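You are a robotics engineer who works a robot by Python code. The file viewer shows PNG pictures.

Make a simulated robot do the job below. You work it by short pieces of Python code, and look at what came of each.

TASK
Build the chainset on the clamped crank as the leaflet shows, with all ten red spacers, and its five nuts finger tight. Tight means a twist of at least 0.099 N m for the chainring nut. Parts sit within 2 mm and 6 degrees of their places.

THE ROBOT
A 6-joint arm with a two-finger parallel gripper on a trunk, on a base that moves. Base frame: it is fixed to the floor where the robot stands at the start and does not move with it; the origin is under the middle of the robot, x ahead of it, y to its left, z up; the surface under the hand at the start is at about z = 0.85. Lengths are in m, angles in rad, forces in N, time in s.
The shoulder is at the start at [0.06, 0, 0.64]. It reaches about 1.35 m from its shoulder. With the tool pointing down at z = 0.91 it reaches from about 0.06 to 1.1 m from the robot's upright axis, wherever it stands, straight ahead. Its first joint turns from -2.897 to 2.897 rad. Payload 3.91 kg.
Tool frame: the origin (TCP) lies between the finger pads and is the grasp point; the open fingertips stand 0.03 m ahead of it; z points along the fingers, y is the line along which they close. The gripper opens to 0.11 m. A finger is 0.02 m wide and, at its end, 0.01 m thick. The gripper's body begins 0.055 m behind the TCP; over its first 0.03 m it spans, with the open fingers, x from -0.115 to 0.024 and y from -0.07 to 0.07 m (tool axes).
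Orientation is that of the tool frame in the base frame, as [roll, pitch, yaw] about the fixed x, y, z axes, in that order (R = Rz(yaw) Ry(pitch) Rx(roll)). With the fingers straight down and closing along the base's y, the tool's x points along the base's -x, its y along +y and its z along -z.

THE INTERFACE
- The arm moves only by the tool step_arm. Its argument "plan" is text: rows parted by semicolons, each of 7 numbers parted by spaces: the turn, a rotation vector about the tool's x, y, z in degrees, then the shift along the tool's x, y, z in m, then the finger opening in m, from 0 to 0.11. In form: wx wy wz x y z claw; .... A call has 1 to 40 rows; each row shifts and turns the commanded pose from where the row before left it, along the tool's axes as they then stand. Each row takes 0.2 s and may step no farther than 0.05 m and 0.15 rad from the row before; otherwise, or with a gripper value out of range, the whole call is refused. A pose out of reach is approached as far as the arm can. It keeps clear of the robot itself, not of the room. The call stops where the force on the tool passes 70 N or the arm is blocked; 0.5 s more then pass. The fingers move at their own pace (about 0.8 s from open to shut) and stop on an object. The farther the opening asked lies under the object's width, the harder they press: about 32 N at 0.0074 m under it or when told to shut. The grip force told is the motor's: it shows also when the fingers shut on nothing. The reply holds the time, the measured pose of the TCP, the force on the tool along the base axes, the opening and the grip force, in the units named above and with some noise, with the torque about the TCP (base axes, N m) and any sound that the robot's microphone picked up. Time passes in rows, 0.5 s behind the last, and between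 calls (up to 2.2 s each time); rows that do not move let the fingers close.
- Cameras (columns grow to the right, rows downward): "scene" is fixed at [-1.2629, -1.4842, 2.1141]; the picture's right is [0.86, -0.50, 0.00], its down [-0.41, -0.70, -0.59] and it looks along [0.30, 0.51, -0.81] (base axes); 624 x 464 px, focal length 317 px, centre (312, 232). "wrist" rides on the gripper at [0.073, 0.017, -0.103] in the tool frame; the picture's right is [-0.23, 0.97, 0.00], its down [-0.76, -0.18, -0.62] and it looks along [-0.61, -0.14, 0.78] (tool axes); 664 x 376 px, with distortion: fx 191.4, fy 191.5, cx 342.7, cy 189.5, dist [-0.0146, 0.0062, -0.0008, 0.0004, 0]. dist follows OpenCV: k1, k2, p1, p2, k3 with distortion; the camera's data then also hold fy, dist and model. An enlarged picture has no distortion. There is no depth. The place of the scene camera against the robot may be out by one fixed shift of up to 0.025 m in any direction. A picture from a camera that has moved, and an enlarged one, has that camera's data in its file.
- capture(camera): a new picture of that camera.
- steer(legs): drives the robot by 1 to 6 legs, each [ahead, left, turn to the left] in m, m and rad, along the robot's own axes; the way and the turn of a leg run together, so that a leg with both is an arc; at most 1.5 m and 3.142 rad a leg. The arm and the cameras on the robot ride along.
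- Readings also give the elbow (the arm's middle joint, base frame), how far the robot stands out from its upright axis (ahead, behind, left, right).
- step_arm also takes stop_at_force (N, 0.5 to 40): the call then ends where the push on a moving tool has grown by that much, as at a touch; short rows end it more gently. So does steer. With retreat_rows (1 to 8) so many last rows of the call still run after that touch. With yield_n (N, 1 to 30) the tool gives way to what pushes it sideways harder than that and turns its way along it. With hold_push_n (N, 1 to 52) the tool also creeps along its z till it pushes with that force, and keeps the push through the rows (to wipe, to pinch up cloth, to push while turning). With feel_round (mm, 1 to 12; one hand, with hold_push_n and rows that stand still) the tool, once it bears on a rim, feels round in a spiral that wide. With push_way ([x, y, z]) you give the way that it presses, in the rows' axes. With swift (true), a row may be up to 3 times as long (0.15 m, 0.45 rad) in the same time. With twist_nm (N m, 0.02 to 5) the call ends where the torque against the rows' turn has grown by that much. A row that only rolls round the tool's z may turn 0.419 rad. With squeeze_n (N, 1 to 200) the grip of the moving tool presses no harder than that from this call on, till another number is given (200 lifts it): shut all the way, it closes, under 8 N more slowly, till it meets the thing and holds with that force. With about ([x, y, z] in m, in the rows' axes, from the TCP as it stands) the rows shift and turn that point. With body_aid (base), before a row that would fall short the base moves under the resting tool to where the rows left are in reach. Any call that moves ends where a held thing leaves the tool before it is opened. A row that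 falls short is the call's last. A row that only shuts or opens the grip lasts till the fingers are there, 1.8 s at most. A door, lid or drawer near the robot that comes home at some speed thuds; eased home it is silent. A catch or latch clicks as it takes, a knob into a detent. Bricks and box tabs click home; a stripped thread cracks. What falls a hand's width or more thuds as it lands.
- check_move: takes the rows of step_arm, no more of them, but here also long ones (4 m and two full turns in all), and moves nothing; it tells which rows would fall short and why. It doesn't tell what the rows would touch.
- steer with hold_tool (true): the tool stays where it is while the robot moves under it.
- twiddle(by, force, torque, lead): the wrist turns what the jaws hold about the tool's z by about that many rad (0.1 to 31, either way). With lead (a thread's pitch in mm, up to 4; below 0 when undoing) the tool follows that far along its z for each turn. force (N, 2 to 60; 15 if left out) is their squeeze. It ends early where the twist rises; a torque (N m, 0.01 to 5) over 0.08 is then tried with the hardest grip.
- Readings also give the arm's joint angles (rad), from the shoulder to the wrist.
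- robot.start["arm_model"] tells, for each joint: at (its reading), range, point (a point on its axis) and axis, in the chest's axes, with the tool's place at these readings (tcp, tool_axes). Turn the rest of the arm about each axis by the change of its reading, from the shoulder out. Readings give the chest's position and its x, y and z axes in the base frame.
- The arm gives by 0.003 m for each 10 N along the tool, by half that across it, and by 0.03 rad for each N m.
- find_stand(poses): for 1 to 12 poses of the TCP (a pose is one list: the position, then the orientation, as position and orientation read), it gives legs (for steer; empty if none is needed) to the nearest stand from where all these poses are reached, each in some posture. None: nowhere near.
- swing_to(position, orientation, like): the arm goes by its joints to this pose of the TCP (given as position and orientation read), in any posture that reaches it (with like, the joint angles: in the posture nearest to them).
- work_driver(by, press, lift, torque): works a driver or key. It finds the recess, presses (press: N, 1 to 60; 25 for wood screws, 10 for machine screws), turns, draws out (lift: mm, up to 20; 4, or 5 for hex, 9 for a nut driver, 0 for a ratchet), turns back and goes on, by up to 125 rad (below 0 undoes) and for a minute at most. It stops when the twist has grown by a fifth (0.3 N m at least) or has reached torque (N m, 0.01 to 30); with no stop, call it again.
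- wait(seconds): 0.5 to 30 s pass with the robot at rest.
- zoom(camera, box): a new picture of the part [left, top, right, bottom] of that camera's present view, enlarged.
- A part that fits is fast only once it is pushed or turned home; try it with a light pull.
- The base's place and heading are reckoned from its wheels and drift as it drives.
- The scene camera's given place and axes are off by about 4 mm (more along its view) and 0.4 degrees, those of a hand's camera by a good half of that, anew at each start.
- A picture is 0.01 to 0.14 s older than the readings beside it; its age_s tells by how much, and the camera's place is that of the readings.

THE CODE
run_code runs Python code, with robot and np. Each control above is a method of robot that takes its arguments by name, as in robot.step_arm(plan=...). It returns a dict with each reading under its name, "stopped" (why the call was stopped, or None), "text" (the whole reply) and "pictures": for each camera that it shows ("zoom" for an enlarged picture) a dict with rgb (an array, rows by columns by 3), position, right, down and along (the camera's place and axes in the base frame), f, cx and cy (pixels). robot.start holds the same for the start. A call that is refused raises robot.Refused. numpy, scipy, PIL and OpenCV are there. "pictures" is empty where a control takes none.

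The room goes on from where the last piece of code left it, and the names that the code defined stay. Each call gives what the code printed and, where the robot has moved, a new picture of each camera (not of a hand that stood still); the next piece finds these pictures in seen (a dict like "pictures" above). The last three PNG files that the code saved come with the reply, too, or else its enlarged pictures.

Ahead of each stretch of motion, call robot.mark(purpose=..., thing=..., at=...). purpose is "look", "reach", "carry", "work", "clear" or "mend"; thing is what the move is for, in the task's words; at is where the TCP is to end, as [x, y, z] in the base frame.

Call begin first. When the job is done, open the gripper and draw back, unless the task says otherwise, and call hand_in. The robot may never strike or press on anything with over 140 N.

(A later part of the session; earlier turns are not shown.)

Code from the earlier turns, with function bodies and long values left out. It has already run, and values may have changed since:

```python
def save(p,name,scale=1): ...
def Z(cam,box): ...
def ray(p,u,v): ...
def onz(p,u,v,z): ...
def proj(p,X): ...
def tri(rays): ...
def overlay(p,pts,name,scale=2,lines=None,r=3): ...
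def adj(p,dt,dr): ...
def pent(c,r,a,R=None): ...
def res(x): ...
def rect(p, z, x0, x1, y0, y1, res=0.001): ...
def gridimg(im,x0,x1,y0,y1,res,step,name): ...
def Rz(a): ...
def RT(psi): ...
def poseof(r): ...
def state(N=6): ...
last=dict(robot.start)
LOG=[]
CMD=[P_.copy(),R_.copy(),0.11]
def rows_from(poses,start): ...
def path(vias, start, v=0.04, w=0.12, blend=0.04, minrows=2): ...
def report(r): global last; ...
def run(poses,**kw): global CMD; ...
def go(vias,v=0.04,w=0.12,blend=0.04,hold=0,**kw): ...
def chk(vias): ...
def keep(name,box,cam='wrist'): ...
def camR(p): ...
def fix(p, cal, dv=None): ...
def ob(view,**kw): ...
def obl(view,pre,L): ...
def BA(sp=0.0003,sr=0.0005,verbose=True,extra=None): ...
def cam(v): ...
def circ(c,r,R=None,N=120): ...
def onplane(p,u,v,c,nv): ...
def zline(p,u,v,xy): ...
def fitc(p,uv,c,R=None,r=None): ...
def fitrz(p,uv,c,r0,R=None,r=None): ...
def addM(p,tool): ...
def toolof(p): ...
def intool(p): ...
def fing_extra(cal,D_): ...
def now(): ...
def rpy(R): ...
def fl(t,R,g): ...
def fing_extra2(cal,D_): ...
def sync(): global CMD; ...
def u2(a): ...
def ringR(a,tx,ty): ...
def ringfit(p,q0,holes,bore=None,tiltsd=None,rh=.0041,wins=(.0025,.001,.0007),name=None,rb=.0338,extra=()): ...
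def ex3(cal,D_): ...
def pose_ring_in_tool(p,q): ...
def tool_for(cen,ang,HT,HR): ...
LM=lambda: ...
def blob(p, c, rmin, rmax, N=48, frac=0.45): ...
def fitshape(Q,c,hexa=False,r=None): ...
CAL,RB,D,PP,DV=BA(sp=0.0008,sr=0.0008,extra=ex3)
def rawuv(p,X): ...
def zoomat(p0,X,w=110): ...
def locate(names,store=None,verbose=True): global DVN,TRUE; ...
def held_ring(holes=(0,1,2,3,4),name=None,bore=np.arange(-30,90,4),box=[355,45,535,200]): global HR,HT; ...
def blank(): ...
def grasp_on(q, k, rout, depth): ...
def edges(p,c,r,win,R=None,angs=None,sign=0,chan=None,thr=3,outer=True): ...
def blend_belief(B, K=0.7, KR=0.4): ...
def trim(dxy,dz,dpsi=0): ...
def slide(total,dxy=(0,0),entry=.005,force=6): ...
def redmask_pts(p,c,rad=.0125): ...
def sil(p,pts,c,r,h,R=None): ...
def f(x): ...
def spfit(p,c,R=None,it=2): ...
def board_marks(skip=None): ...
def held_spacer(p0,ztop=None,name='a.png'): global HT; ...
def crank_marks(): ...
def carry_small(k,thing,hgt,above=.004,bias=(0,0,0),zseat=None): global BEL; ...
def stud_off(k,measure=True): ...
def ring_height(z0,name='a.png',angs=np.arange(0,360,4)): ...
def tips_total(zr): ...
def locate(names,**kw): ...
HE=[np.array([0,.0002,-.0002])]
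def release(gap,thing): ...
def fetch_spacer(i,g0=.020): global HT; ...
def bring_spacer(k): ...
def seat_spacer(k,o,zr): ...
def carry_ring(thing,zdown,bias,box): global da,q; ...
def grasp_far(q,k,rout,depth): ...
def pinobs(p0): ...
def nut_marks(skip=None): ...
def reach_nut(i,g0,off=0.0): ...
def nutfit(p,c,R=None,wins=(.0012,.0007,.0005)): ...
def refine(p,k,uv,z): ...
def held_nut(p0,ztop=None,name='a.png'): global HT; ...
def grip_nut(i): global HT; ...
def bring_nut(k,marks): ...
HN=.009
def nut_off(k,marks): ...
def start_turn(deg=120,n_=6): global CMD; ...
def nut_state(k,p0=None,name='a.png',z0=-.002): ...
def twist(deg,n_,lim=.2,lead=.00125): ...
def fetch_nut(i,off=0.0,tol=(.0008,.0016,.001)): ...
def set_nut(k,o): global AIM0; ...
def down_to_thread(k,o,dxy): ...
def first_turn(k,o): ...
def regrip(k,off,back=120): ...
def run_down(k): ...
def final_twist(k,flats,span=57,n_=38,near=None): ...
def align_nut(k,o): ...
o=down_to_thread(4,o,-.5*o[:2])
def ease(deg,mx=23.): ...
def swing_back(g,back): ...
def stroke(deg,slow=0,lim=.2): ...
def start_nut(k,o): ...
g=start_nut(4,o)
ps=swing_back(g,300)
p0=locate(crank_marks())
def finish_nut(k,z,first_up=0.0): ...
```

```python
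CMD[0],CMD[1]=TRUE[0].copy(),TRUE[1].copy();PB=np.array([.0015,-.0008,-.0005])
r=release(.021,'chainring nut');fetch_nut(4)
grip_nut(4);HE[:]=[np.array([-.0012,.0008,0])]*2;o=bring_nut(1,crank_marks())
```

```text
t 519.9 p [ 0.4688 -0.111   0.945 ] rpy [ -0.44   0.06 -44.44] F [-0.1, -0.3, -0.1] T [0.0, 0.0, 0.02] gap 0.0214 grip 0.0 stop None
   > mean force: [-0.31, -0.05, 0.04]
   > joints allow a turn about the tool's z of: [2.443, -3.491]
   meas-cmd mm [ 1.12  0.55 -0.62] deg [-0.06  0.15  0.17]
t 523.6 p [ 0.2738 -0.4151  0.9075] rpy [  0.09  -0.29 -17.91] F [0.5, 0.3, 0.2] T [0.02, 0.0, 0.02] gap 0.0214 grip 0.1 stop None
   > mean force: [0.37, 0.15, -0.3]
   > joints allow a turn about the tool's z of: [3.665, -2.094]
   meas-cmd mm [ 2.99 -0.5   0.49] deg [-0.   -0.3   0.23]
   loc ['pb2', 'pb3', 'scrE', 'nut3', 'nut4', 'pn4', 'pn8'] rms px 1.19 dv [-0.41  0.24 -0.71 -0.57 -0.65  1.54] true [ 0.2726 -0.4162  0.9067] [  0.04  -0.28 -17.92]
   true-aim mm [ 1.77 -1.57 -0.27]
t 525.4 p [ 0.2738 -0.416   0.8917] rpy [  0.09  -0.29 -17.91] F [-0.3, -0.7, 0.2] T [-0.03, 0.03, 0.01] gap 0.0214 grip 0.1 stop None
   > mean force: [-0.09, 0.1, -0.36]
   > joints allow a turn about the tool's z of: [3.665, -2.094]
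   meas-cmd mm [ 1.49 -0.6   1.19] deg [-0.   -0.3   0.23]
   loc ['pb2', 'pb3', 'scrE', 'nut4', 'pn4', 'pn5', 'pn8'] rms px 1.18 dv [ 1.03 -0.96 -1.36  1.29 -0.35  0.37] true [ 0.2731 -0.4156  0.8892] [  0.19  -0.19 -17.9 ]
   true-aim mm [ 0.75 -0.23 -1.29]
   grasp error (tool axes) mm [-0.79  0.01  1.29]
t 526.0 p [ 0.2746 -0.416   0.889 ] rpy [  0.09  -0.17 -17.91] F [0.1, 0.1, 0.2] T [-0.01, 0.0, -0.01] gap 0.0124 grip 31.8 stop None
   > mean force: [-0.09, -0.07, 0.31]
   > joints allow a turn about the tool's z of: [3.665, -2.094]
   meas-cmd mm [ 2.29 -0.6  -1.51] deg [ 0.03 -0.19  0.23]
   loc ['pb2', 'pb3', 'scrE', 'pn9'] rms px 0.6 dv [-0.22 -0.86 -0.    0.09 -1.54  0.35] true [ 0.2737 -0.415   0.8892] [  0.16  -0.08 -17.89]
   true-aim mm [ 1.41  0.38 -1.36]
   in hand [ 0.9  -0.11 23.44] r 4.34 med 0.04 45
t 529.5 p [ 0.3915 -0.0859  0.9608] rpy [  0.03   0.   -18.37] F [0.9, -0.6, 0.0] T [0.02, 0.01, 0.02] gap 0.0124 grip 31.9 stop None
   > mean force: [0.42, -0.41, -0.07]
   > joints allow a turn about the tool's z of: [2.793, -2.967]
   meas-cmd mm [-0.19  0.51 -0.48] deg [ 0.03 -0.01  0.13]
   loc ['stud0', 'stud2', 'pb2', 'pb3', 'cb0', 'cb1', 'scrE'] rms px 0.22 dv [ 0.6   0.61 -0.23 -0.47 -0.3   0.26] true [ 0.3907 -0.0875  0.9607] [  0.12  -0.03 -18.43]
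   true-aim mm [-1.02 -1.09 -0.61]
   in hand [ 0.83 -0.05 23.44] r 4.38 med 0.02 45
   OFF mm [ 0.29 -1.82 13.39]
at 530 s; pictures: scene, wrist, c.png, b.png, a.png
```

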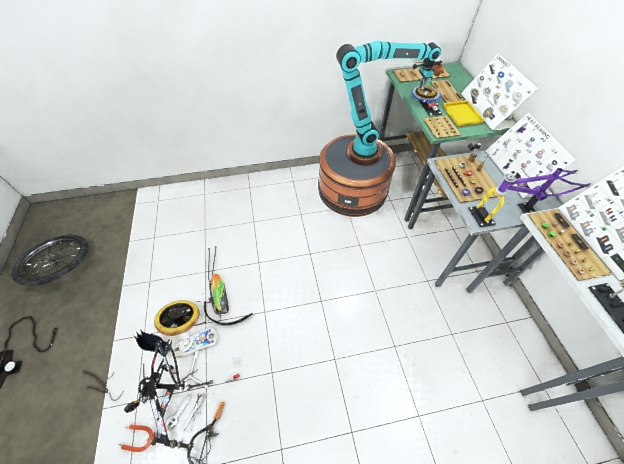

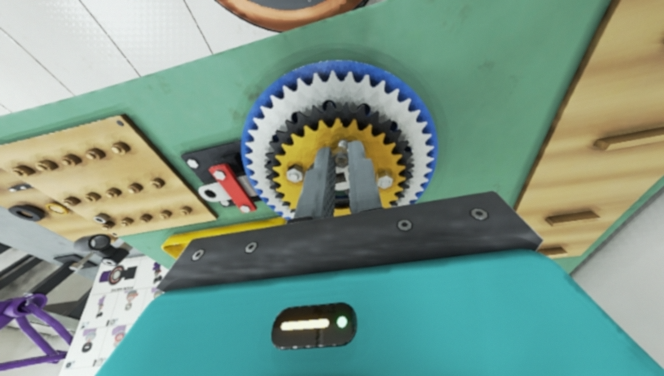

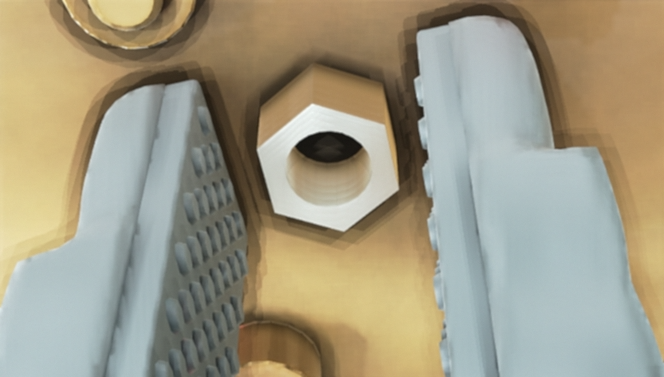

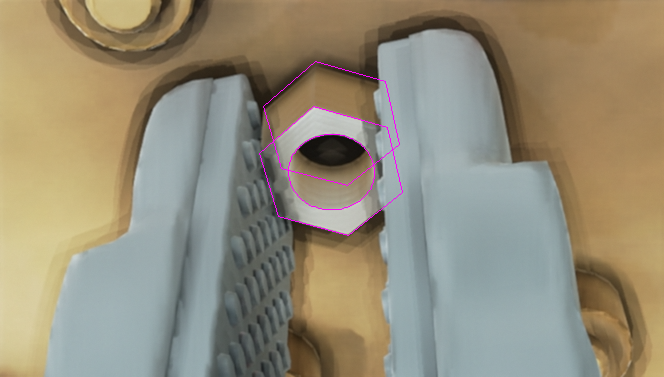

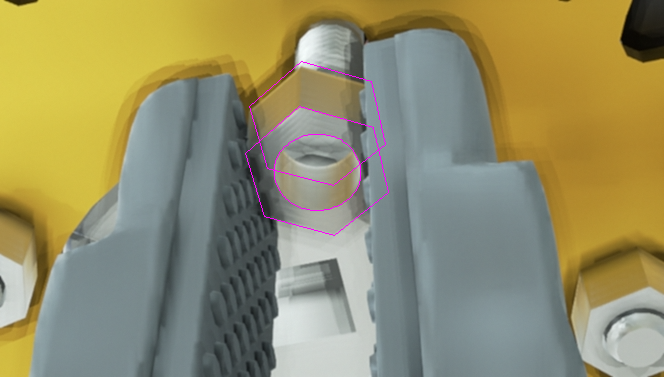

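```python
def screw_nut(k,o):
    g=start_nut(k,o)+[0,0,.0004]
    ps=swing_back(g,300);tx=robot.check_move(plan=rows_from(ps,CMD))['text'];assert 'every row' in tx,tx
    r=run(ps);locate(crank_marks());print('TCP off',(TRUE[0]-D['stud%d'%k])*1000)
    r=stroke(300);assert not r['stopped'];p0=locate(crank_marks());z,a=nut_state(k,p0,z0=.0013,name=None)
    assert .0006<z<.0019
    return finish_nut(k,z)
o=align_nut(1,o);o=down_to_thread(1,o,-.5*o[:2]);r=screw_nut(1,o)
```

```text
t 530.4 p [ 0.3928 -0.0852  0.959 ] rpy [  0.03   0.   -18.37] F [0.7, -0.2, 0.3] T [-0.02, 0.01, -0.01] gap 0.0123 grip 31.8 stop None
   > mean force: [0.02, 0.06, -0.15]
   > joints allow a turn about the tool's z of: [2.793, -2.967]
   meas-cmd mm [ 1.29  0.11 -0.38] deg [ 0.03 -0.01  0.13]
   loc ['stud0', 'stud2', 'pb2', 'pb3', 'cb0', 'cb1', 'scrE'] rms px 0.26 dv [-0.07 -0.86  0.77 -1.02 -0.61  1.35] true [ 0.391  -0.0855  0.9588] [  0.09  -0.03 -18.44]
   true-aim mm [-0.54 -0.22 -0.59]
   OFF mm [ 0.6   0.14 11.5 ] bottom 2.5
t 533.7 p [ 0.3915 -0.0846  0.9511] rpy [ -0.03  -0.11 -18.37] F [-0.7, -2.7, -1.1] T [-0.08, 0.05, 0.0] gap 0.0123 grip 31.6 stop stopped in row 14: the force on the tool changed by as much as was asked; the commanded pose now lies on the row's line, as far along as the tool got
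   > joints allow a turn about the tool's z of: [2.793, -2.967]
   > stopped in row 14: the force on the tool changed by as much as was asked; the commanded pose now lies on the row's line, as far along as the tool got
   meas-cmd mm [0. 0. 0.] deg [0. 0. 0.]
   loc ['stud0', 'stud2', 'pb2', 'pb3', 'cb0', 'cb1', 'scrE'] rms px 0.23 dv [-0.05 -0.36 -0.32  0.47  0.01 -0.86] true [ 0.3903 -0.0856  0.9503] [ -0.02  -0.12 -18.44]
   true-aim mm [-0.95 -0.19 -0.77]
   OFF mm [-0.09  0.04  3.04] bottom -5.96
t 536.1 p [ 0.3913 -0.085   0.95  ] rpy [   0.21    0.06 -168.2 ] F [2.1, -3.3, 5.6] T [-0.13, -0.1, -0.02] gap 0.0123 grip 32.2 stop None
   > mean force: [2.09, -3.17, 2.1]
   > joints allow a turn about the tool's z of: [0.175, -5.585]
   loc ['stud0', 'stud2', 'stud3', 'stud4', 'pb2', 'pb3', 'cb0', 'cb1'] rms px 0.48 dv [-0.96 -0.71 -1.    0.37  0.02  1.45] true [ 0.3889 -0.0855  0.9499] [   0.2     0.02 -168.27]
   true-aim mm [-0.74 -0.2   0.11]
   OFF mm [0.1  0.08 2.63] bottom -6.37
   sank mm 0.41
t 540.6 p [ 0.3912 -0.0845  0.9504] rpy [ -0.09   0.06 131.7 ] F [-0.5, -0.6, 0.1] T [-0.03, 0.02, 0.0] gap 0.0123 grip 31.6 stop None
   > mean force: [-1.12, -0.52, -0.03]
   > joints allow a turn about the tool's z of: [5.411, -0.349]
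   meas-cmd mm [ 0.45  1.2  -1.17] deg [ 0.02 -0.11  0.2 ]
   loc ['stud0', 'stud2', 'stud3', 'stud4', 'scrA'] rms px 0.26 dv [-0.91 -0.34  0.17  0.68 -1.58 -1.53] true [ 0.3888 -0.0847  0.9502] [ -0.16  -0.06 131.58]
   true-aim mm [-1.99  1.04 -1.39]
TCP off [-0.8379  0.7581 26.3462]
t 544.2 p [ 0.3908 -0.0857  0.9489] rpy [   0.09   -0.4  -168.66] F [-2.7, -5.3, -0.5] T [-0.09, -0.01, 0.0] gap 0.0123 grip 32.3 stop None
   > joints allow a turn about the tool's z of: [0.175, -5.585]
   meas-cmd mm [ 0.05  0.   -1.63] deg [-0.17  0.38 -0.16]
   loc ['stud0', 'stud2', 'stud3', 'stud4', 'pb2', 'pb3', 'cb0', 'cb1'] rms px 0.5 dv [-0.82 -0.42 -0.08  2.01  0.68 -0.31] true [ 0.3886 -0.0855  0.9492] [   0.17   -0.22 -168.73]
   true-aim mm [-2.15  0.17 -1.38]
   nut 1 top rel tip mm 1.2 flats at 41.0 tipfound True fingers at 41.3
left deg 999
t 549.9 p [ 0.3899 -0.0849  0.9496] rpy [ -0.09   0.11 131.64] F [1.0, -1.6, 0.4] T [-0.07, -0.04, -0.01] gap 0.0123 grip 31.8 stop None
   > mean force: [-0.4, -0.64, -0.09]
   > joints allow a turn about the tool's z of: [5.411, -0.349]
   meas-cmd mm [-0.85  0.8  -0.93] deg [-0.03 -0.14  0.14]
t 553.3 p [ 0.3901 -0.0845  0.9489] rpy [   0.21   -0.06 -168.54] F [-1.4, -5.2, 0.3] T [-0.12, 0.09, 0.06] gap 0.0123 grip 32.3 stop None
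   > joints allow a turn about the tool's z of: [0.175, -5.585]
   meas-cmd mm [-0.65  1.2  -0.59] deg [-0.21  0.02 -0.04]
   true-aim mm [-2.31  0.11 -1.31]
   nut 1 top rel tip mm 0.21 flats at 41.5 tipfound True fingers at 41.5
left deg 714
t 558.4 p [ 0.3918 -0.0836  0.9483] rpy [  0.21   0.11 131.64] F [0.1, -0.7, 0.2] T [-0.02, 0.02, 0.03] gap 0.0123 grip 32.3 stop None
   > mean force: [0.04, -0.64, 0.05]
   > joints allow a turn about the tool's z of: [5.411, -0.349]
   meas-cmd mm [ 1.05  2.1  -1.19] deg [-0.22  0.08  0.14]
t 561.8 p [ 0.3897 -0.0856  0.9467] rpy [   0.21   -0.11 -168.54] F [-2.1, -3.3, 2.1] T [-0.04, 0.03, 0.03] gap 0.0123 grip 31.5 stop None
   > joints allow a turn about the tool's z of: [0.175, -5.585]
   meas-cmd mm [-1.05  0.1  -1.75] deg [-0.22  0.07 -0.04]
   true-aim mm [-2.4   0.09 -1.  ]
   nut 1 top rel tip mm -0.88 flats at 42.0 tipfound True fingers at 41.5
left deg 400
t 566.9 p [ 0.3893 -0.0844  0.9464] rpy [  0.03  -0.17 131.64] F [-3.5, -1.6, 1.9] T [-0.01, 0.12, 0.0] gap 0.0123 grip 32.1 stop None
   > mean force: [-1.6, -1.12, 0.83]
   > joints allow a turn about the tool's z of: [5.411, -0.349]
   meas-cmd mm [-1.45  1.3  -2.05] deg [0.11 0.14 0.14]
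t 570.3 p [ 0.3913 -0.0851  0.9458] rpy [   0.21   -0.29 -168.66] F [-5.0, -2.6, 1.7] T [-0.03, 0.08, 0.02] gap 0.0123 grip 32.0 stop None
   > joints allow a turn about the tool's z of: [0.175, -5.585]
   meas-cmd mm [ 0.55  0.6  -1.61] deg [-0.26  0.24 -0.15]
   true-aim mm [-2.48  0.03 -1.16]
   nut 1 top rel tip mm -1.92 flats at 42.0 tipfound True fingers at 41.4
left deg 101
t 574.4 p [ 0.391  -0.0845  0.9442] rpy [-0.21  0.11 11.78] F [0.3, -2.8, 0.3] T [-0.13, -0.08, -0.01] gap 0.0124 grip 32.7 stop None
   > mean force: [0.36, -1.18, 0.03]
   > joints allow a turn about the tool's z of: [3.316, -2.443]
   meas-cmd mm [ 0.25  1.2  -3.21] deg [-0.22  0.07  0.28]
t 579.9 p [ 0.3911 -0.0844  0.9438] rpy [  -0.15   -0.11 -100.76] F [-0.5, -3.0, -0.3] T [0.02, 0.0, -0.05] gap 0.0123 grip 31.8 stop stopped in row 22: the torque grew by the amount asked; the commanded pose is now the measured one
   > joints allow a turn about the tool's z of: [1.396, -4.363]
   > stopped in row 22: the torque grew by the amount asked; the commanded pose is now the measured one
   meas-cmd mm [0. 0. 0.] deg [0. 0. 0.]
   loc ['stud0', 'stud1', 'stud4'] rms px 0.14 dv [ 0.72 -1.15  0.03 -0.11  0.04  0.17] true [ 0.3897 -0.0856  0.9448] [  -0.14   -0.11 -100.77]
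   true-aim mm [-1.39 -1.19  1.01]
   nut 1 top rel tip mm -2.3 flats at 49.0 tipfound True fingers at 49.2
at 580 s; pictures: scene, wrist, a.png
```

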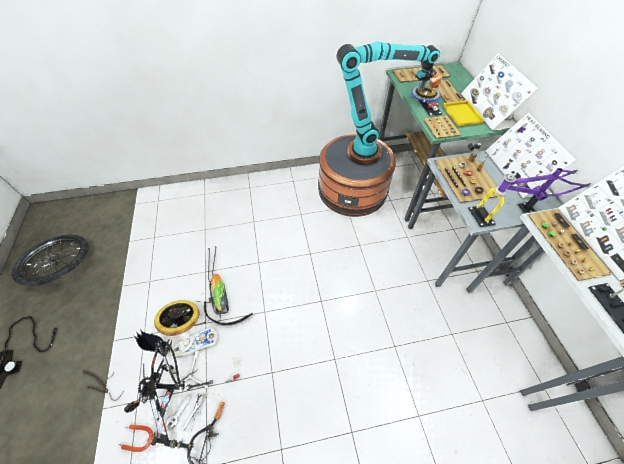

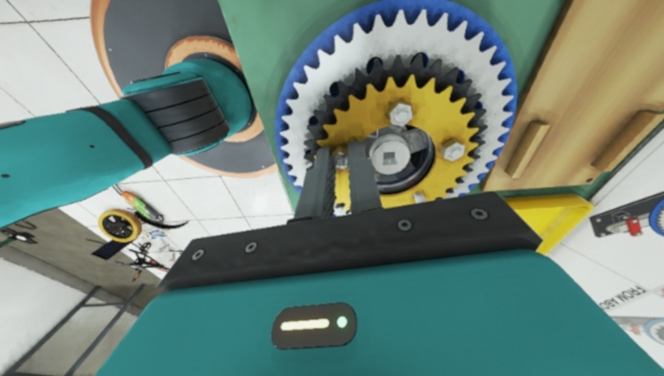

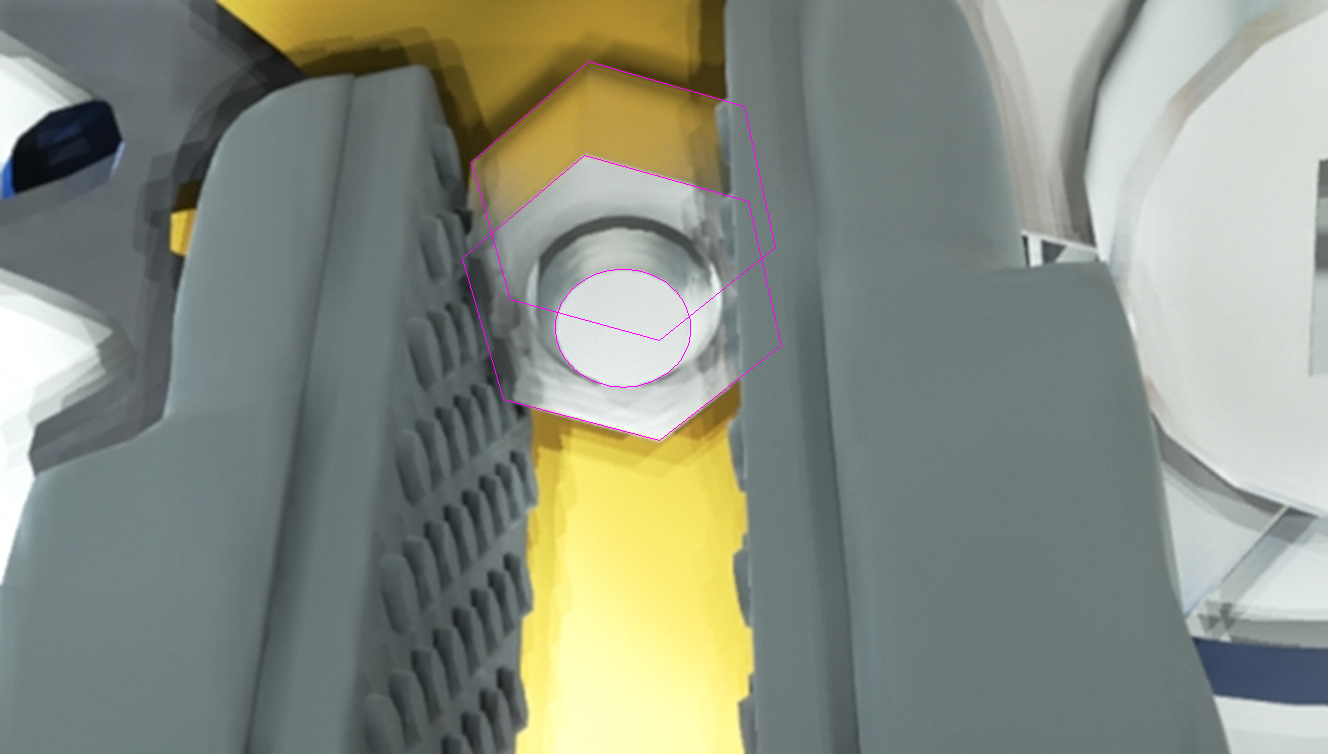

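```python
CMD[0],CMD[1]=TRUE[0].copy(),TRUE[1].copy();PB=np.array([.0015,-.001,-.0005])
r=release(.021,'chainring nut');fetch_nut(3,off=.0028)
```

```text
t 580.8 p [ 0.3908 -0.0842  0.9441] rpy [  -0.26   -0.11 -100.65] F [-0.1, -0.3, 0.0] T [0.01, -0.02, 0.01] gap 0.0212 grip 0.1 stop None
   > mean force: [0.18, -0.13, 0.22]
   > joints allow a turn about the tool's z of: [1.396, -4.363]
   meas-cmd mm [ 1.09  1.39 -0.71] deg [0.02 0.12 0.13]
t 585.0 p [ 0.3212 -0.4745  0.9063] rpy [ -0.02  -0.06 -25.13] F [-0.6, -0.4, 0.5] T [-0.02, 0.0, 0.03] gap 0.0212 grip 0.0 stop None
   > mean force: [0.07, -0.15, -0.09]
   > joints allow a turn about the tool's z of: [3.491, -2.269]
   meas-cmd mm [ 3.81 -0.34 -0.8 ] deg [-0.05 -0.04  0.02]
   loc ['pb3', 'nut3', 'pn4'] rms px 1.95 dv [ 0.39  0.94 -0.44 -0.07 -0.32 -0.18] true [ 0.3202 -0.474   0.9061] [ -0.03   0.06 -25.12]
   true-aim mm [ 2.84  0.13 -1.01]
t 586.9 p [ 0.3205 -0.4753  0.889 ] rpy [ -0.02  -0.06 -25.13] F [0.6, -0.3, 0.1] T [-0.02, 0.02, -0.04] gap 0.0212 grip 0.0 stop None
   > mean force: [0.27, -0.09, -0.16]
   > joints allow a turn about the tool's z of: [3.491, -2.269]
   meas-cmd mm [ 1.61 -0.14 -1.6 ] deg [-0.05 -0.04  0.02]
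   loc ['scrD', 'nut3', 'pn4'] rms px 0.64 dv [-0.6   1.03 -0.15 -0.   -0.25 -4.79] true [ 0.3196 -0.4761  0.8897] [  0.06  -0.07 -25.41]
   true-aim mm [ 0.69 -0.93 -0.88]
   grasp error (tool axes) mm [-1.02 -0.55  0.88]
at 587 s; pictures: scene, wrist, c.png
```

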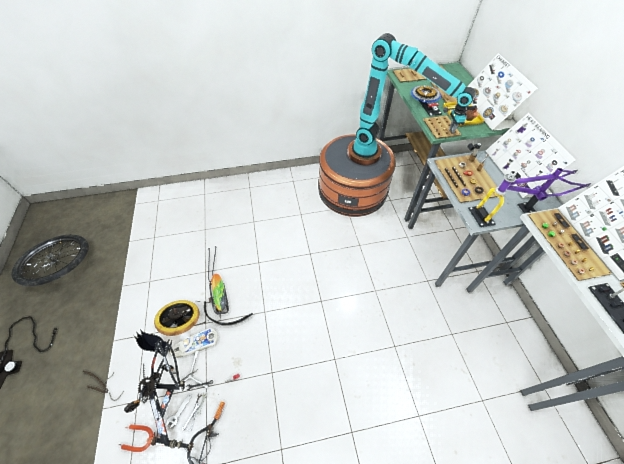

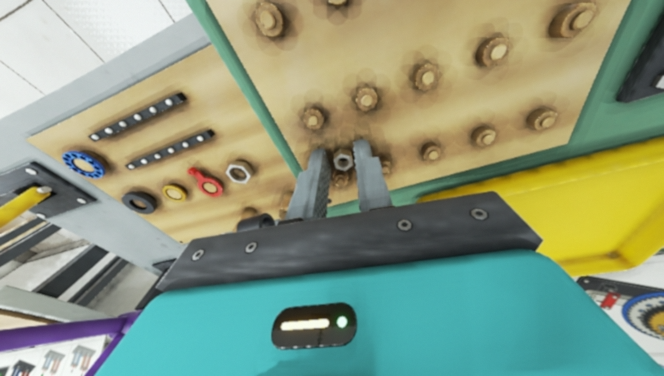

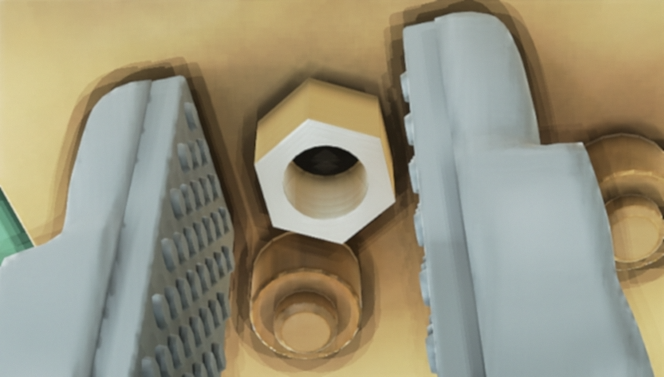

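```python
zprev=TRUE[0][2]
grip_nut(3);print('z before/after',zprev,TRUE[0][2])
HE[:]=[np.array([-.0012,.0005,-.0005])]*2;o=bring_nut(3,crank_marks())
```

```text
t 587.4 p [ 0.3196 -0.4755  0.8895] rpy [  0.09   0.06 -25.13] F [-0.3, -0.7, 0.2] T [0.0, 0.01, -0.02] gap 0.0121 grip 31.9 stop None
   > mean force: [0.01, 0.07, -0.16]
   > joints allow a turn about the tool's z of: [3.491, -2.269]
   meas-cmd mm [ 0.71 -0.34 -1.1 ] deg [0.11 0.01 0.02]
   loc ['pn4'] rms px 0.02 dv [ 0.26  0.71 -0.19  0.1  -0.05 -0.01] true [ 0.3191 -0.4754  0.8903] [  0.12   0.05 -25.15]
   true-aim mm [ 0.2  -0.2  -0.29]
   in hand [-2.58 -0.24 24.51] r 4.38 med 0.02 45
z before/after 0.8897278898217099 0.8903108233312449
t 591.3 p [ 0.4353 -0.1497  0.9654] rpy [  0.21   0.11 -18.25] F [0.4, -0.4, -1.1] T [0.01, 0.03, 0.04] gap 0.012 grip 32.2 stop None
   > mean force: [0.29, 0.3, -0.09]
   > joints allow a turn about the tool's z of: [2.967, -2.793]
   meas-cmd mm [-0.63  1.75  2.6 ] deg [0.23 0.04 0.25]
   loc ['stud0', 'stud1', 'stud2', 'stud4', 'pb2', 'pb3', 'cb0', 'cb1', 'scrA', 'scrE'] rms px 0.22 dv [-0.12 -0.01  0.34  0.23 -1.58  0.28] true [ 0.4346 -0.1506  0.9646] [  0.1    0.06 -18.29]
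   true-aim mm [-1.35  0.81  1.83]
   in hand [-2.63 -0.25 24.51] r 4.4 med 0.01 43
   OFF mm [-0.1   0.35 16.33]
at 591 s; pictures: scene, wrist, b.png, a.png
```

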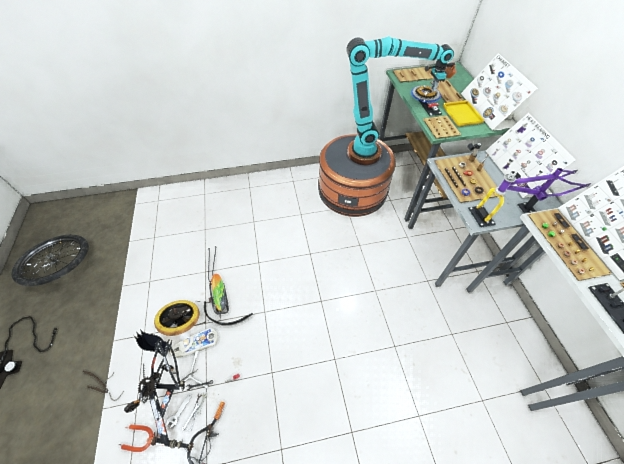

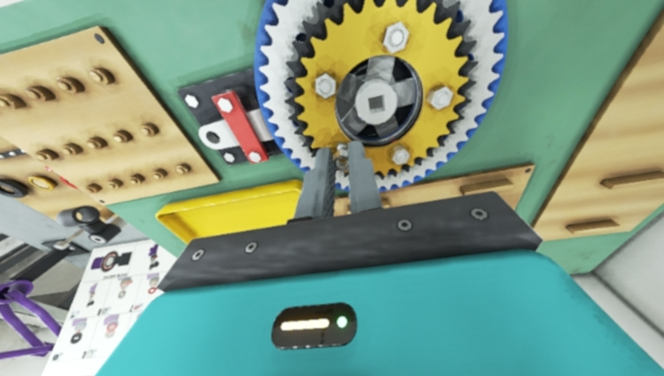

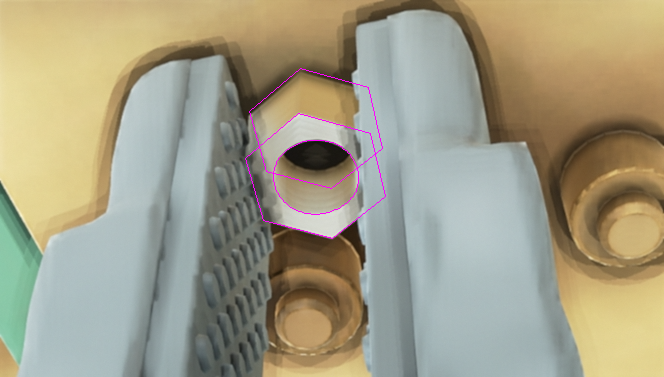

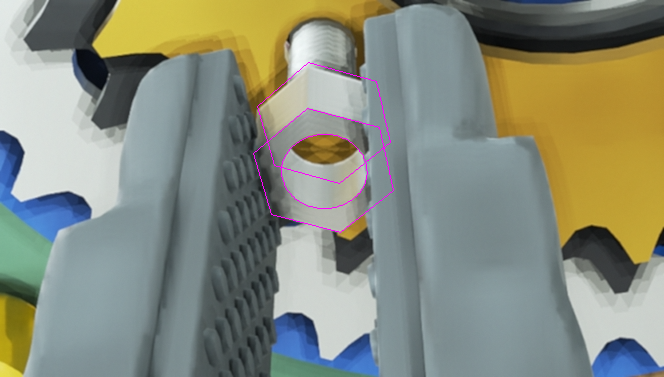

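```python
def finish_nut(k,z,first_up=0.0):
    S=D['stud%d'%k]
    def ease_side():
        F=(np.array(LOG[-1]['ft_force'][:2])+np.array(LOG[-2]['ft_force'][:2]))/2
        return np.r_[np.clip(F*.00012,-.0004,.0004),max(0,S[2]+z+.0238-TRUE[0][2])]
    for it in range(6):
        left=(z+.00227)/.00125*360;print('left deg',round(left))
        if left<360:break
        r=run(swing_back(CMD[0]+ease_side(),300));r=stroke(300)
        p0=locate(crank_marks(),verbose=False);z,a=nut_state(k,p0,z0=z-.00104,name=None)
        if r['stopped']:print('EARLY STOP');return r
    back=int(min(300,np.ceil((left+70)/60)*60));fast=max(0,left-55);slow=int(min(back-fast,120)//4*4)
    r=run(swing_back(CMD[0]+ease_side(),back));r=stroke(fast+slow,slow)
    p0=locate(crank_marks());nut_state(k,p0);return r
o=down_to_thread(3,o,[.0002,-.0002]);r=screw_nut(3,o)
```

```text
t 595.4 p [ 0.4373 -0.1505  0.9494] rpy [  0.32   0.   -18.25] F [2.4, 1.8, 0.0] T [0.05, -0.01, 0.02] gap 0.012 grip 32.5 stop stopped in row 18: the force on the tool changed by as much as was asked; the commanded pose now lies on the row's line, as far along as the tool got
   > joints allow a turn about the tool's z of: [2.967, -2.793]
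   > stopped in row 18: the force on the tool changed by as much as was asked; the commanded pose now lies on the row's line, as far along as the tool got
   meas-cmd mm [0. 0. 0.] deg [0. 0. 0.]
   loc ['stud0', 'stud1', 'stud2', 'stud4', 'pb2', 'pb3', 'cb0', 'cb1', 'scrA', 'scrE'] rms px 0.19 dv [-0.23  0.01 -0.6   0.25 -0.43 -1.54] true [ 0.435  -0.1514  0.9503] [  0.19   0.01 -18.27]
   true-aim mm [-1.1   0.28  0.93]
   OFF mm [ 0.38 -0.35  2.03] bottom -6.97
t 597.9 p [ 0.4401 -0.1519  0.9488] rpy [   0.03    0.17 -168.43] F [2.6, 1.4, 3.6] T [0.06, -0.04, -0.01] gap 0.012 grip 32.0 stop None
   > mean force: [2.05, 3.03, 2.69]
   > joints allow a turn about the tool's z of: [0.349, -5.411]
   loc ['stud0', 'stud1', 'stud4', 'pb3', 'cb0', 'cb1'] rms px 0.46 dv [-1.14  0.25  0.24  0.24  0.51 -0.16] true [ 0.4391 -0.1517  0.9498] [  -0.01    0.28 -168.45]
   true-aim mm [-2.12  0.23 -0.03]
   OFF mm [-0.52  0.01  1.47] bottom -7.53
   sank mm 0.56
t 603.3 p [ 0.4395 -0.1514  0.9497] rpy [ -0.26   0.06 131.87] F [-1.2, -0.9, -0.1] T [-0.06, 0.0, -0.02] gap 0.0121 grip 32.2 stop None
   > mean force: [-0.18, -0.48, 0.04]
   > joints allow a turn about the tool's z of: [5.585, -0.175]
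   meas-cmd mm [ 0.49  0.4  -0.66] deg [ 0.13 -0.23  0.37]
   loc ['stud2', 'stud4', 'pb2', 'cb0', 'cb1', 'scrA', 'scrE'] rms px 0.66 dv [-1.04 -0.91 -0.81  0.95 -0.44 -0.14] true [ 0.4371 -0.1523  0.9497] [ -0.3   -0.   131.83]
   true-aim mm [-1.93 -0.49 -0.68]
TCP off [-0.0053 -0.2926 25.8876]
t 606.9 p [ 0.438  -0.1521  0.9488] rpy [  -0.15    0.29 -168.6 ] F [2.8, 1.5, 0.2] T [0.02, -0.07, 0.04] gap 0.012 grip 32.1 stop None
   > joints allow a turn about the tool's z of: [0.349, -5.411]
   meas-cmd mm [-1.01 -0.3  -0.52] deg [ 0.2  -0.25 -0.1 ]
   loc ['stud0', 'stud1', 'stud3', 'stud4', 'pb2', 'pb3', 'cb0', 'cb1'] rms px 0.47 dv [ 0.39 -0.59  0.92  0.72  0.61 -0.66] true [ 0.437  -0.1521  0.9486] [  -0.09    0.36 -168.61]
   true-aim mm [-1.99 -0.3  -0.73]
   nut 3 top rel tip mm 1.25 flats at 42.0 tipfound True fingers at 41.4
left deg 1014
t 611.5 p [ 0.4373 -0.151   0.9492] rpy [ -0.15  -0.06 131.76] F [0.8, 0.7, 0.2] T [0.01, 0.02, 0.02] gap 0.0121 grip 31.8 stop None
   > mean force: [-0.21, 0.29, -0.28]
   > joints allow a turn about the tool's z of: [5.585, -0.175]
   meas-cmd mm [-1.81  0.77 -0.38] deg [ 0.14 -0.07  0.26]
t 615.0 p [ 0.4385 -0.1521  0.9479] rpy [   0.15    0.17 -168.25] F [-2.0, -1.1, -0.1] T [0.03, -0.02, -0.01] gap 0.012 grip 31.8 stop None
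   > joints allow a turn about the tool's z of: [0.349, -5.411]
   meas-cmd mm [-0.61 -0.33 -0.64] deg [-0.11 -0.2   0.25]
   true-aim mm [-2.73 -0.4  -1.  ]
   nut 3 top rel tip mm 0.21 flats at 42.0 tipfound True fingers at 41.7
left deg 714
t 619.4 p [ 0.4389 -0.1521  0.9478] rpy [  0.03   0.11 131.47] F [4.3, 2.3, 0.1] T [0.01, -0.04, -0.03] gap 0.0121 grip 32.3 stop None
   > mean force: [1.21, 0.86, 0.07]
   > joints allow a turn about the tool's z of: [5.585, -0.175]
   meas-cmd mm [-0.14 -0.31 -1.01] deg [-0.11 -0.05 -0.03]
t 622.9 p [ 0.4382 -0.1515  0.9469] rpy [  -0.32    0.17 -168.54] F [2.5, 2.1, -0.1] T [0.04, -0.1, 0.03] gap 0.012 grip 32.5 stop None
   > joints allow a turn about the tool's z of: [0.349, -5.411]
   meas-cmd mm [-0.84  0.29 -0.87] deg [ 0.35 -0.1  -0.04]
   true-aim mm [-2.29 -0.56 -1.28]
   nut 3 top rel tip mm -0.83 flats at 42.0 tipfound True fingers at 41.5
left deg 415
t 627.5 p [ 0.4385 -0.1515  0.9472] rpy [  0.15   0.11 131.64] F [-2.1, -1.3, -0.1] T [-0.04, 0.01, 0.02] gap 0.0121 grip 31.9 stop None
   > mean force: [-0.48, -0.29, 0.09]
   > joints allow a turn about the tool's z of: [5.585, -0.175]
   meas-cmd mm [-0.94  0.03 -0.85] deg [-0.18  0.04  0.14]
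t 631.0 p [ 0.4384 -0.1507  0.9466] rpy [   0.09    0.17 -168.31] F [-0.5, -1.6, 0.0] T [-0.02, -0.04, -0.01] gap 0.012 grip 31.9 stop None
   > joints allow a turn about the tool's z of: [0.349, -5.411]
   meas-cmd mm [-1.04  0.83 -0.4 ] deg [-0.05 -0.19  0.19]
   true-aim mm [-2.41 -0.52 -1.28]
   nut 3 top rel tip mm -1.87 flats at 42.5 tipfound True fingers at 41.6
left deg 115
t 635.1 p [ 0.4382 -0.1508  0.9465] rpy [ 0.15  0.   71.83] F [-2.5, -0.4, -0.2] T [0.02, 0.04, 0.0] gap 0.0121 grip 32.2 stop None
   > mean force: [-1.08, 0.02, -0.06]
   > joints allow a turn about the tool's z of: [4.538, -1.222]
   meas-cmd mm [-1.08  0.9  -0.51] deg [0.05 0.14 0.33]
t 640.5 p [ 0.4383 -0.1508  0.9461] rpy [ -0.15   0.29 -46.9 ] F [-0.6, 0.1, 0.8] T [0.0, 0.08, -0.02] gap 0.0121 grip 31.9 stop stopped in row 21: the torque grew by the amount asked; the commanded pose is now the measured one
   > joints allow a turn about the tool's z of: [2.443, -3.316]
   > stopped in row 21: the torque grew by the amount asked; the commanded pose is now the measured one
   meas-cmd mm [0. 0. 0.] deg [0. 0. 0.]
   loc ['stud0', 'stud1', 'stud2', 'stud3', 'stud4', 'pb2', 'pb3', 'cb0', 'cb1', 'scrA', 'scrE'] rms px 0.23 dv [-1.64 -0.94 -0.14 -0.53 -0.6   0.03] true [ 0.4375 -0.1522  0.9452] [ -0.16   0.27 -46.93]
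   true-aim mm [-0.79 -1.43 -0.94]
   nut 3 top rel tip mm -2.25 flats at 44.5 tipfound True fingers at 43.1
at 640 s; pictures: scene, wrist, a.png
```

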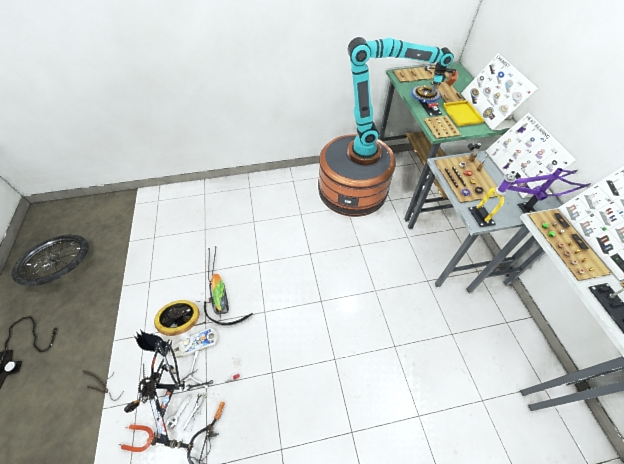

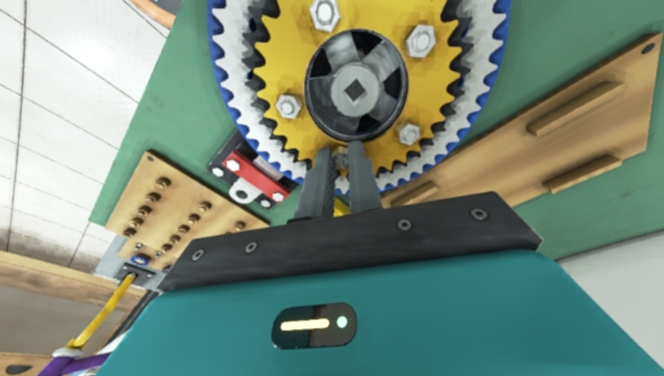

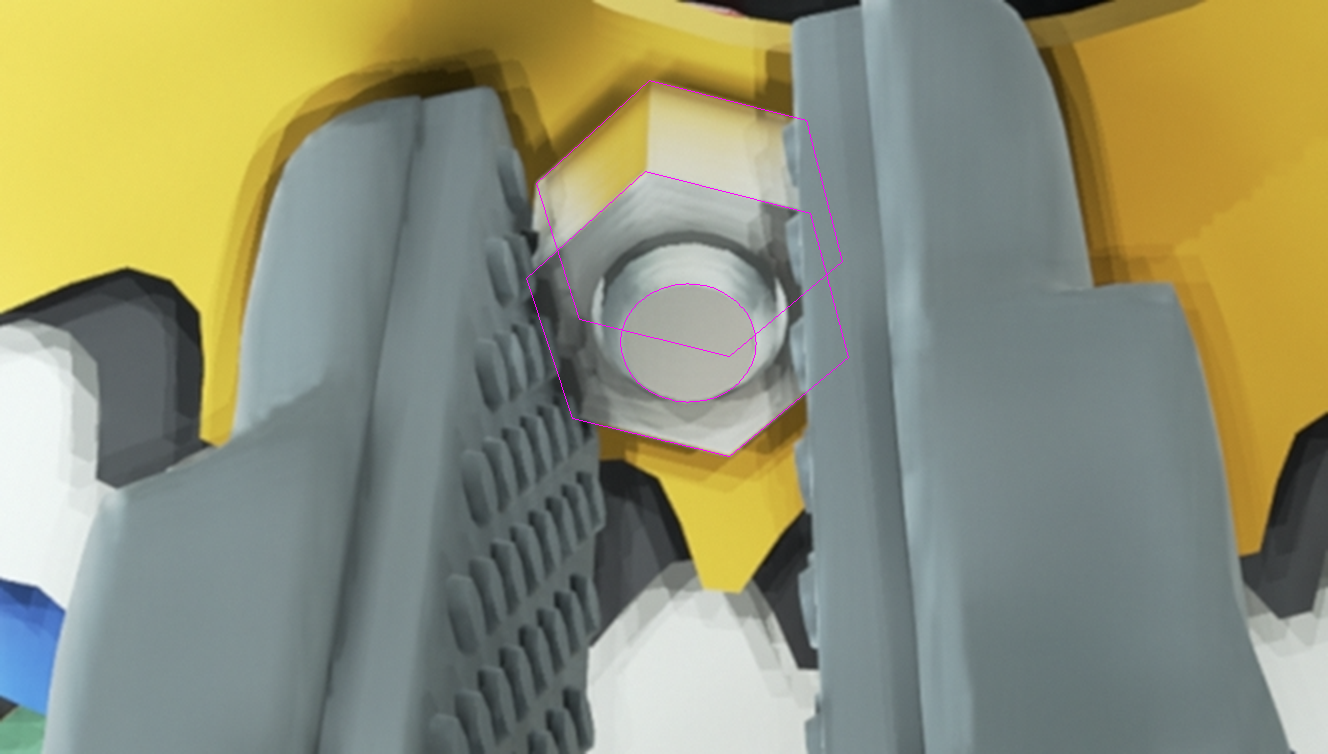

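```python
CMD[0],CMD[1]=TRUE[0].copy(),TRUE[1].copy()
def retest(k,flats):
    r=release(.021,'chainring nut');t,R=CMD[0].copy(),CMD[1].copy();S=D['stud%d'%k];y=rpy(R)[2]
    psi=y+((flats-90-y+30)%60-30);Rg=RT(psi);g=np.r_[S[:2],.9466]
    robot.mark(purpose='work',thing='chainring nut',at=g.tolist())
    r=go([(np.r_[t[:2],.972],R,.023),(np.r_[g[:2],.972],Rg,.023),(g+[0,0,.003],Rg,.023),(g,Rg,.021)],v=.018,blend=[.01,.01,.001],hold=2)
    p0=locate(crank_marks());e=TRUE[0]-g;assert np.abs(e).max()<.0025
    g2=CMD[0]-.6*e
    r=run([(g2,Rg,.019),(g2,Rg,.019),(g2,Rg,0),(g2,Rg,0),(g2,Rg,0)]);p0=locate(crank_marks());nut_state(k,p0,name=None)
    r,did=twist(30,20);p0=locate(crank_marks());nut_state(k,p0);CMD[0],CMD[1]=TRUE[0].copy(),TRUE[1].copy();return r
r=retest(0,55.0)
```

```text
t 641.0 p [ 0.4373 -0.1522  0.9444] rpy [ -0.21   0.34 -46.79] F [-0.6, 0.3, 0.1] T [-0.02, -0.01, -0.02] gap 0.0212 grip 0.0 stop None
   > mean force: [-0.4, -0.33, -0.02]
   > joints allow a turn about the tool's z of: [2.443, -3.316]
   meas-cmd mm [-0.21  0.03 -0.76] deg [0.02 0.08 0.14]
t 643.5 p [ 0.4387 -0.0684  0.947 ] rpy [ -0.03   0.   -34.76] F [-0.1, 0.2, 0.0] T [-0.03, 0.01, 0.01] gap 0.0212 grip 0.0 stop None
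   > mean force: [-0.26, 0.21, 0.08]
   > joints allow a turn about the tool's z of: [2.443, -3.316]
   meas-cmd mm [0.9  1.82 0.4 ] deg [-0.03  0.02  0.24]
   loc ['stud0', 'stud1', 'stud2', 'stud3', 'stud4', 'pb2', 'pb3', 'cb0', 'cb1', 'scrA', 'scrB', 'scrE'] rms px 0.24 dv [-1.01 -1.07  0.05 -1.01  0.49 -0.56] true [ 0.438  -0.0695  0.9466] [ -0.07  -0.04 -34.79]
   true-aim mm [0.19 0.69 0.01]
t 645.0 p [ 0.4388 -0.0695  0.9457] rpy [ -0.03   0.   -34.76] F [2.1, 2.0, 0.1] T [0.02, -0.02, -0.02] gap 0.0125 grip 32.0 stop None
   > mean force: [1.44, 0.77, 0.14]
   > joints allow a turn about the tool's z of: [2.443, -3.316]
   meas-cmd mm [ 1.11  1.13 -0.89] deg [-0.03  0.02  0.24]
   loc ['stud0', 'stud1', 'stud2', 'stud3', 'pb2', 'pb3', 'cb0', 'cb1', 'scrA', 'scrB', 'scrE'] rms px 0.31 dv [ 0.25 -0.66  0.39 -0.34 -0.34  0.32] true [ 0.4385 -0.0706  0.9468] [ -0.07   0.03 -34.79]
   true-aim mm [ 0.85 -0.01  0.18]
   nut 0 top rel tip mm -2.25 flats at 56.0 tipfound True fingers at 55.2
t 650.1 p [ 0.4386 -0.0695  0.9456] rpy [  0.21   0.   -48.05] F [-0.8, -0.9, -0.2] T [-0.03, 0.02, 0.06] gap 0.0125 grip 31.9 stop stopped in row 10: the torque grew by the amount asked; the commanded pose is now the measured one
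   > joints allow a turn about the tool's z of: [2.269, -3.665]
   > stopped in row 10: the torque grew by the amount asked; the commanded pose is now the measured one
   turned 13.3
   loc ['stud0', 'stud1', 'stud2', 'pb2', 'cb0', 'scrA', 'scrB'] rms px 0.2 dv [ 0.03 -0.8   0.28  0.62 -0.09 -1.03] true [ 0.4382 -0.0707  0.9468] [  0.17  -0.03 -48.2 ]
   true-aim mm [ 0.55 -0.07  0.22]
   nut 0 top rel tip mm -2.3 flats at 44.0 tipfound True fingers at 41.8
at 650 s; pictures: scene, wrist, a.png
```

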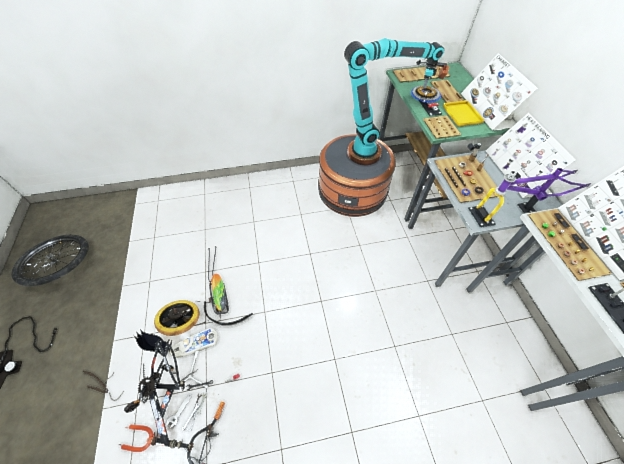

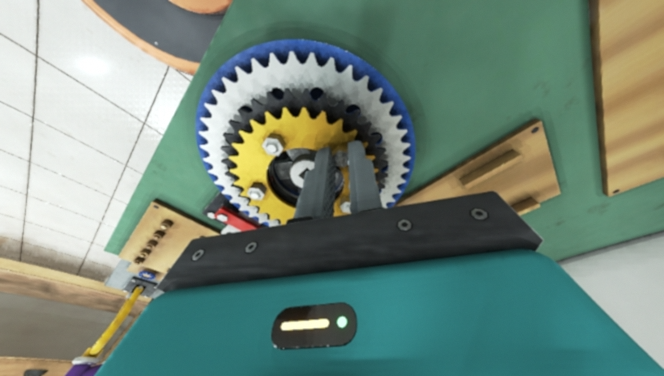

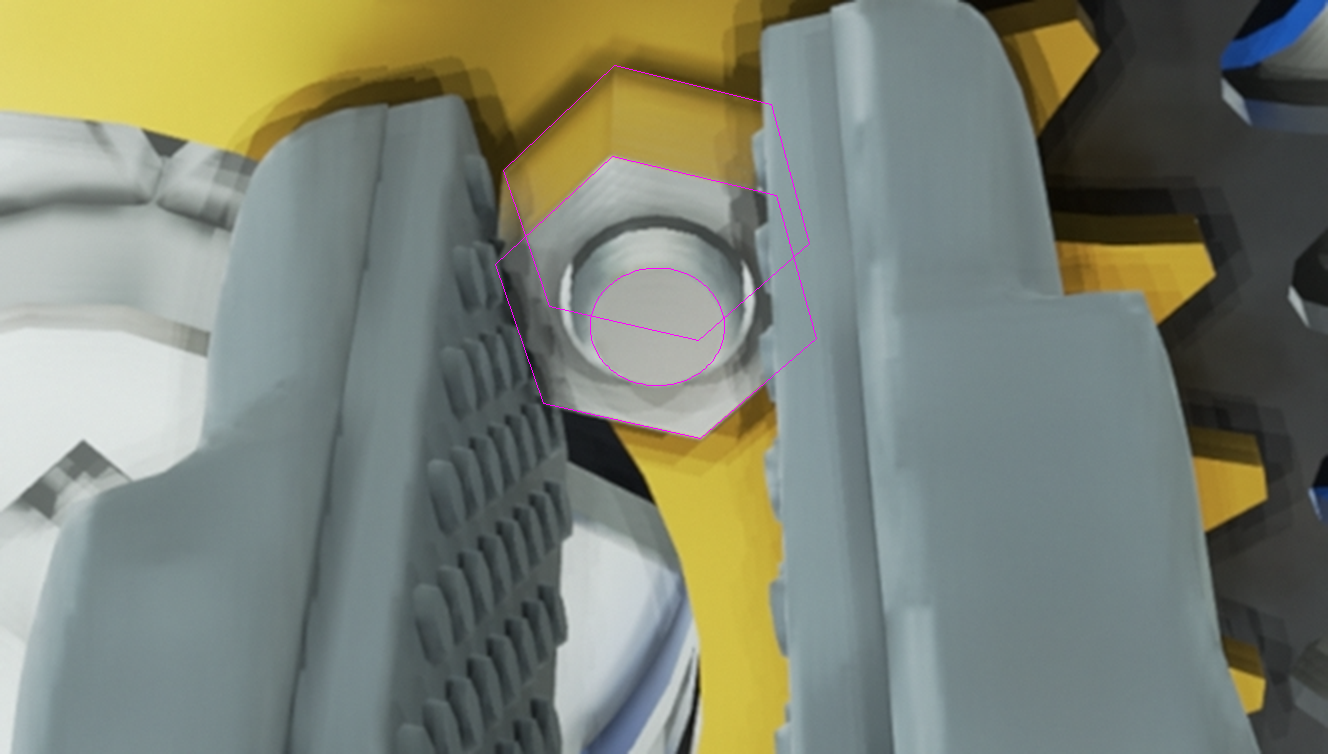

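```python
r=retest(2,53.5)
print(r['text'])
```

```text
t 650.8 p [ 0.4386 -0.0696  0.9476] rpy [  0.09   0.   -48.05] F [0.2, 0.3, -0.3] T [0.0, 0.02, 0.0] gap 0.0211 grip 0.0 stop None
   > mean force: [0.83, 0.09, -0.19]
   > joints allow a turn about the tool's z of: [2.269, -3.665]
   meas-cmd mm [0.36 1.11 0.83] deg [-0.03  0.08  0.15]
t 653.3 p [ 0.3898 -0.1356  0.9467] rpy [  0.15  -0.06 -36.36] F [-0.1, -0.3, 0.8] T [0.01, 0.0, 0.02] gap 0.0211 grip 0.0 stop None
   > mean force: [0.05, -0.28, 0.26]
   > joints allow a turn about the tool's z of: [2.618, -3.142]
   meas-cmd mm [0.64 0.37 0.1 ] deg [ 0.09 -0.13  0.14]
   loc ['stud0', 'stud1', 'stud2', 'stud4', 'pb2', 'pb3', 'cb0', 'scrA', 'scrB', 'scrE'] rms px 0.29 dv [ 0.05  0.01 -0.58  0.5  -0.7  -1.57] true [ 0.3888 -0.1365  0.9459] [  0.18  -0.   -36.33]
   true-aim mm [-0.31 -0.53 -0.72]
t 654.7 p [ 0.3916 -0.1352  0.9464] rpy [  0.03   0.06 -36.36] F [-0.1, -0.2, 2.8] T [0.01, -0.04, 0.02] gap 0.0121 grip 32.1 stop None
   > mean force: [-0.4, -0.38, 1.6]
   > joints allow a turn about the tool's z of: [2.618, -3.142]
   meas-cmd mm [ 2.26  0.45 -0.63] deg [0.06 0.03 0.14]
   loc ['stud0', 'stud1', 'stud2', 'stud4', 'pb2', 'pb3', 'cb0', 'scrA', 'scrE'] rms px 0.24 dv [-0.47 -0.05 -0.24 -0.3  -2.66  0.55] true [ 0.3898 -0.1364  0.9471] [  0.11   0.05 -36.33]
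   true-aim mm [ 0.43 -0.75  0.04]
   nut 2 top rel tip mm -2.25 flats at 54.0 tipfound True fingers at 53.7
t 658.7 p [ 0.3914 -0.1349  0.9463] rpy [ -0.09  -0.29 -46.9 ] F [-1.0, -1.5, 0.1] T [-0.07, 0.0, 0.03] gap 0.0122 grip 32.1 stop stopped in row 8: the torque grew by the amount asked; the commanded pose is now the measured one
   > joints allow a turn about the tool's z of: [2.443, -3.316]
   > stopped in row 8: the torque grew by the amount asked; the commanded pose is now the measured one
   turned 10.5
   loc ['stud0', 'stud1', 'stud2', 'stud4', 'pb2', 'cb0', 'scrA', 'scrE'] rms px 0.21 dv [ 0.21 -0.31 -0.09 -1.39 -0.06  0.16] true [ 0.3895 -0.1362  0.947 ] [ -0.08  -0.36 -46.96]
   true-aim mm [ 0.14 -0.52 -0.  ]
   nut 2 top rel tip mm -2.25 flats at 45.0 tipfound True fingers at 43.0
time: 658.7
position: [0.3914, -0.1349, 0.9463]
orientation: [-3.14, 0.005, 2.323]
ft_force: [-1.0, -1.5, 0.1]
wrist_torque: [-0.07, 0.0, 0.03]
finger_gap: 0.0122
grip_force: 32.1
joint angles: [0.387, -0.407, 0.0, 2.152, -0.003, 1.389, 0.433]
elbow: [-0.1159, 0.0717, 1.2035]
joints allow a turn about the tool's z of: [2.443, -3.316]
robot x, y, heading: [0.0001, -0.0013, 0.0]
stands out: [0.508, 0.305, 0.305, 0.305]
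chest position: [0.0617, -0.0004, 0.6391]
chest axes: [[1.0, 0.0, -0.001], [0.0, 1.0, 0.0002], [0.001, -0.0002, 1.0]]
stopped in row 8: the torque grew by the amount asked; the commanded pose is now the measured one
at 659 s; pictures: scene, wrist, a.png
```

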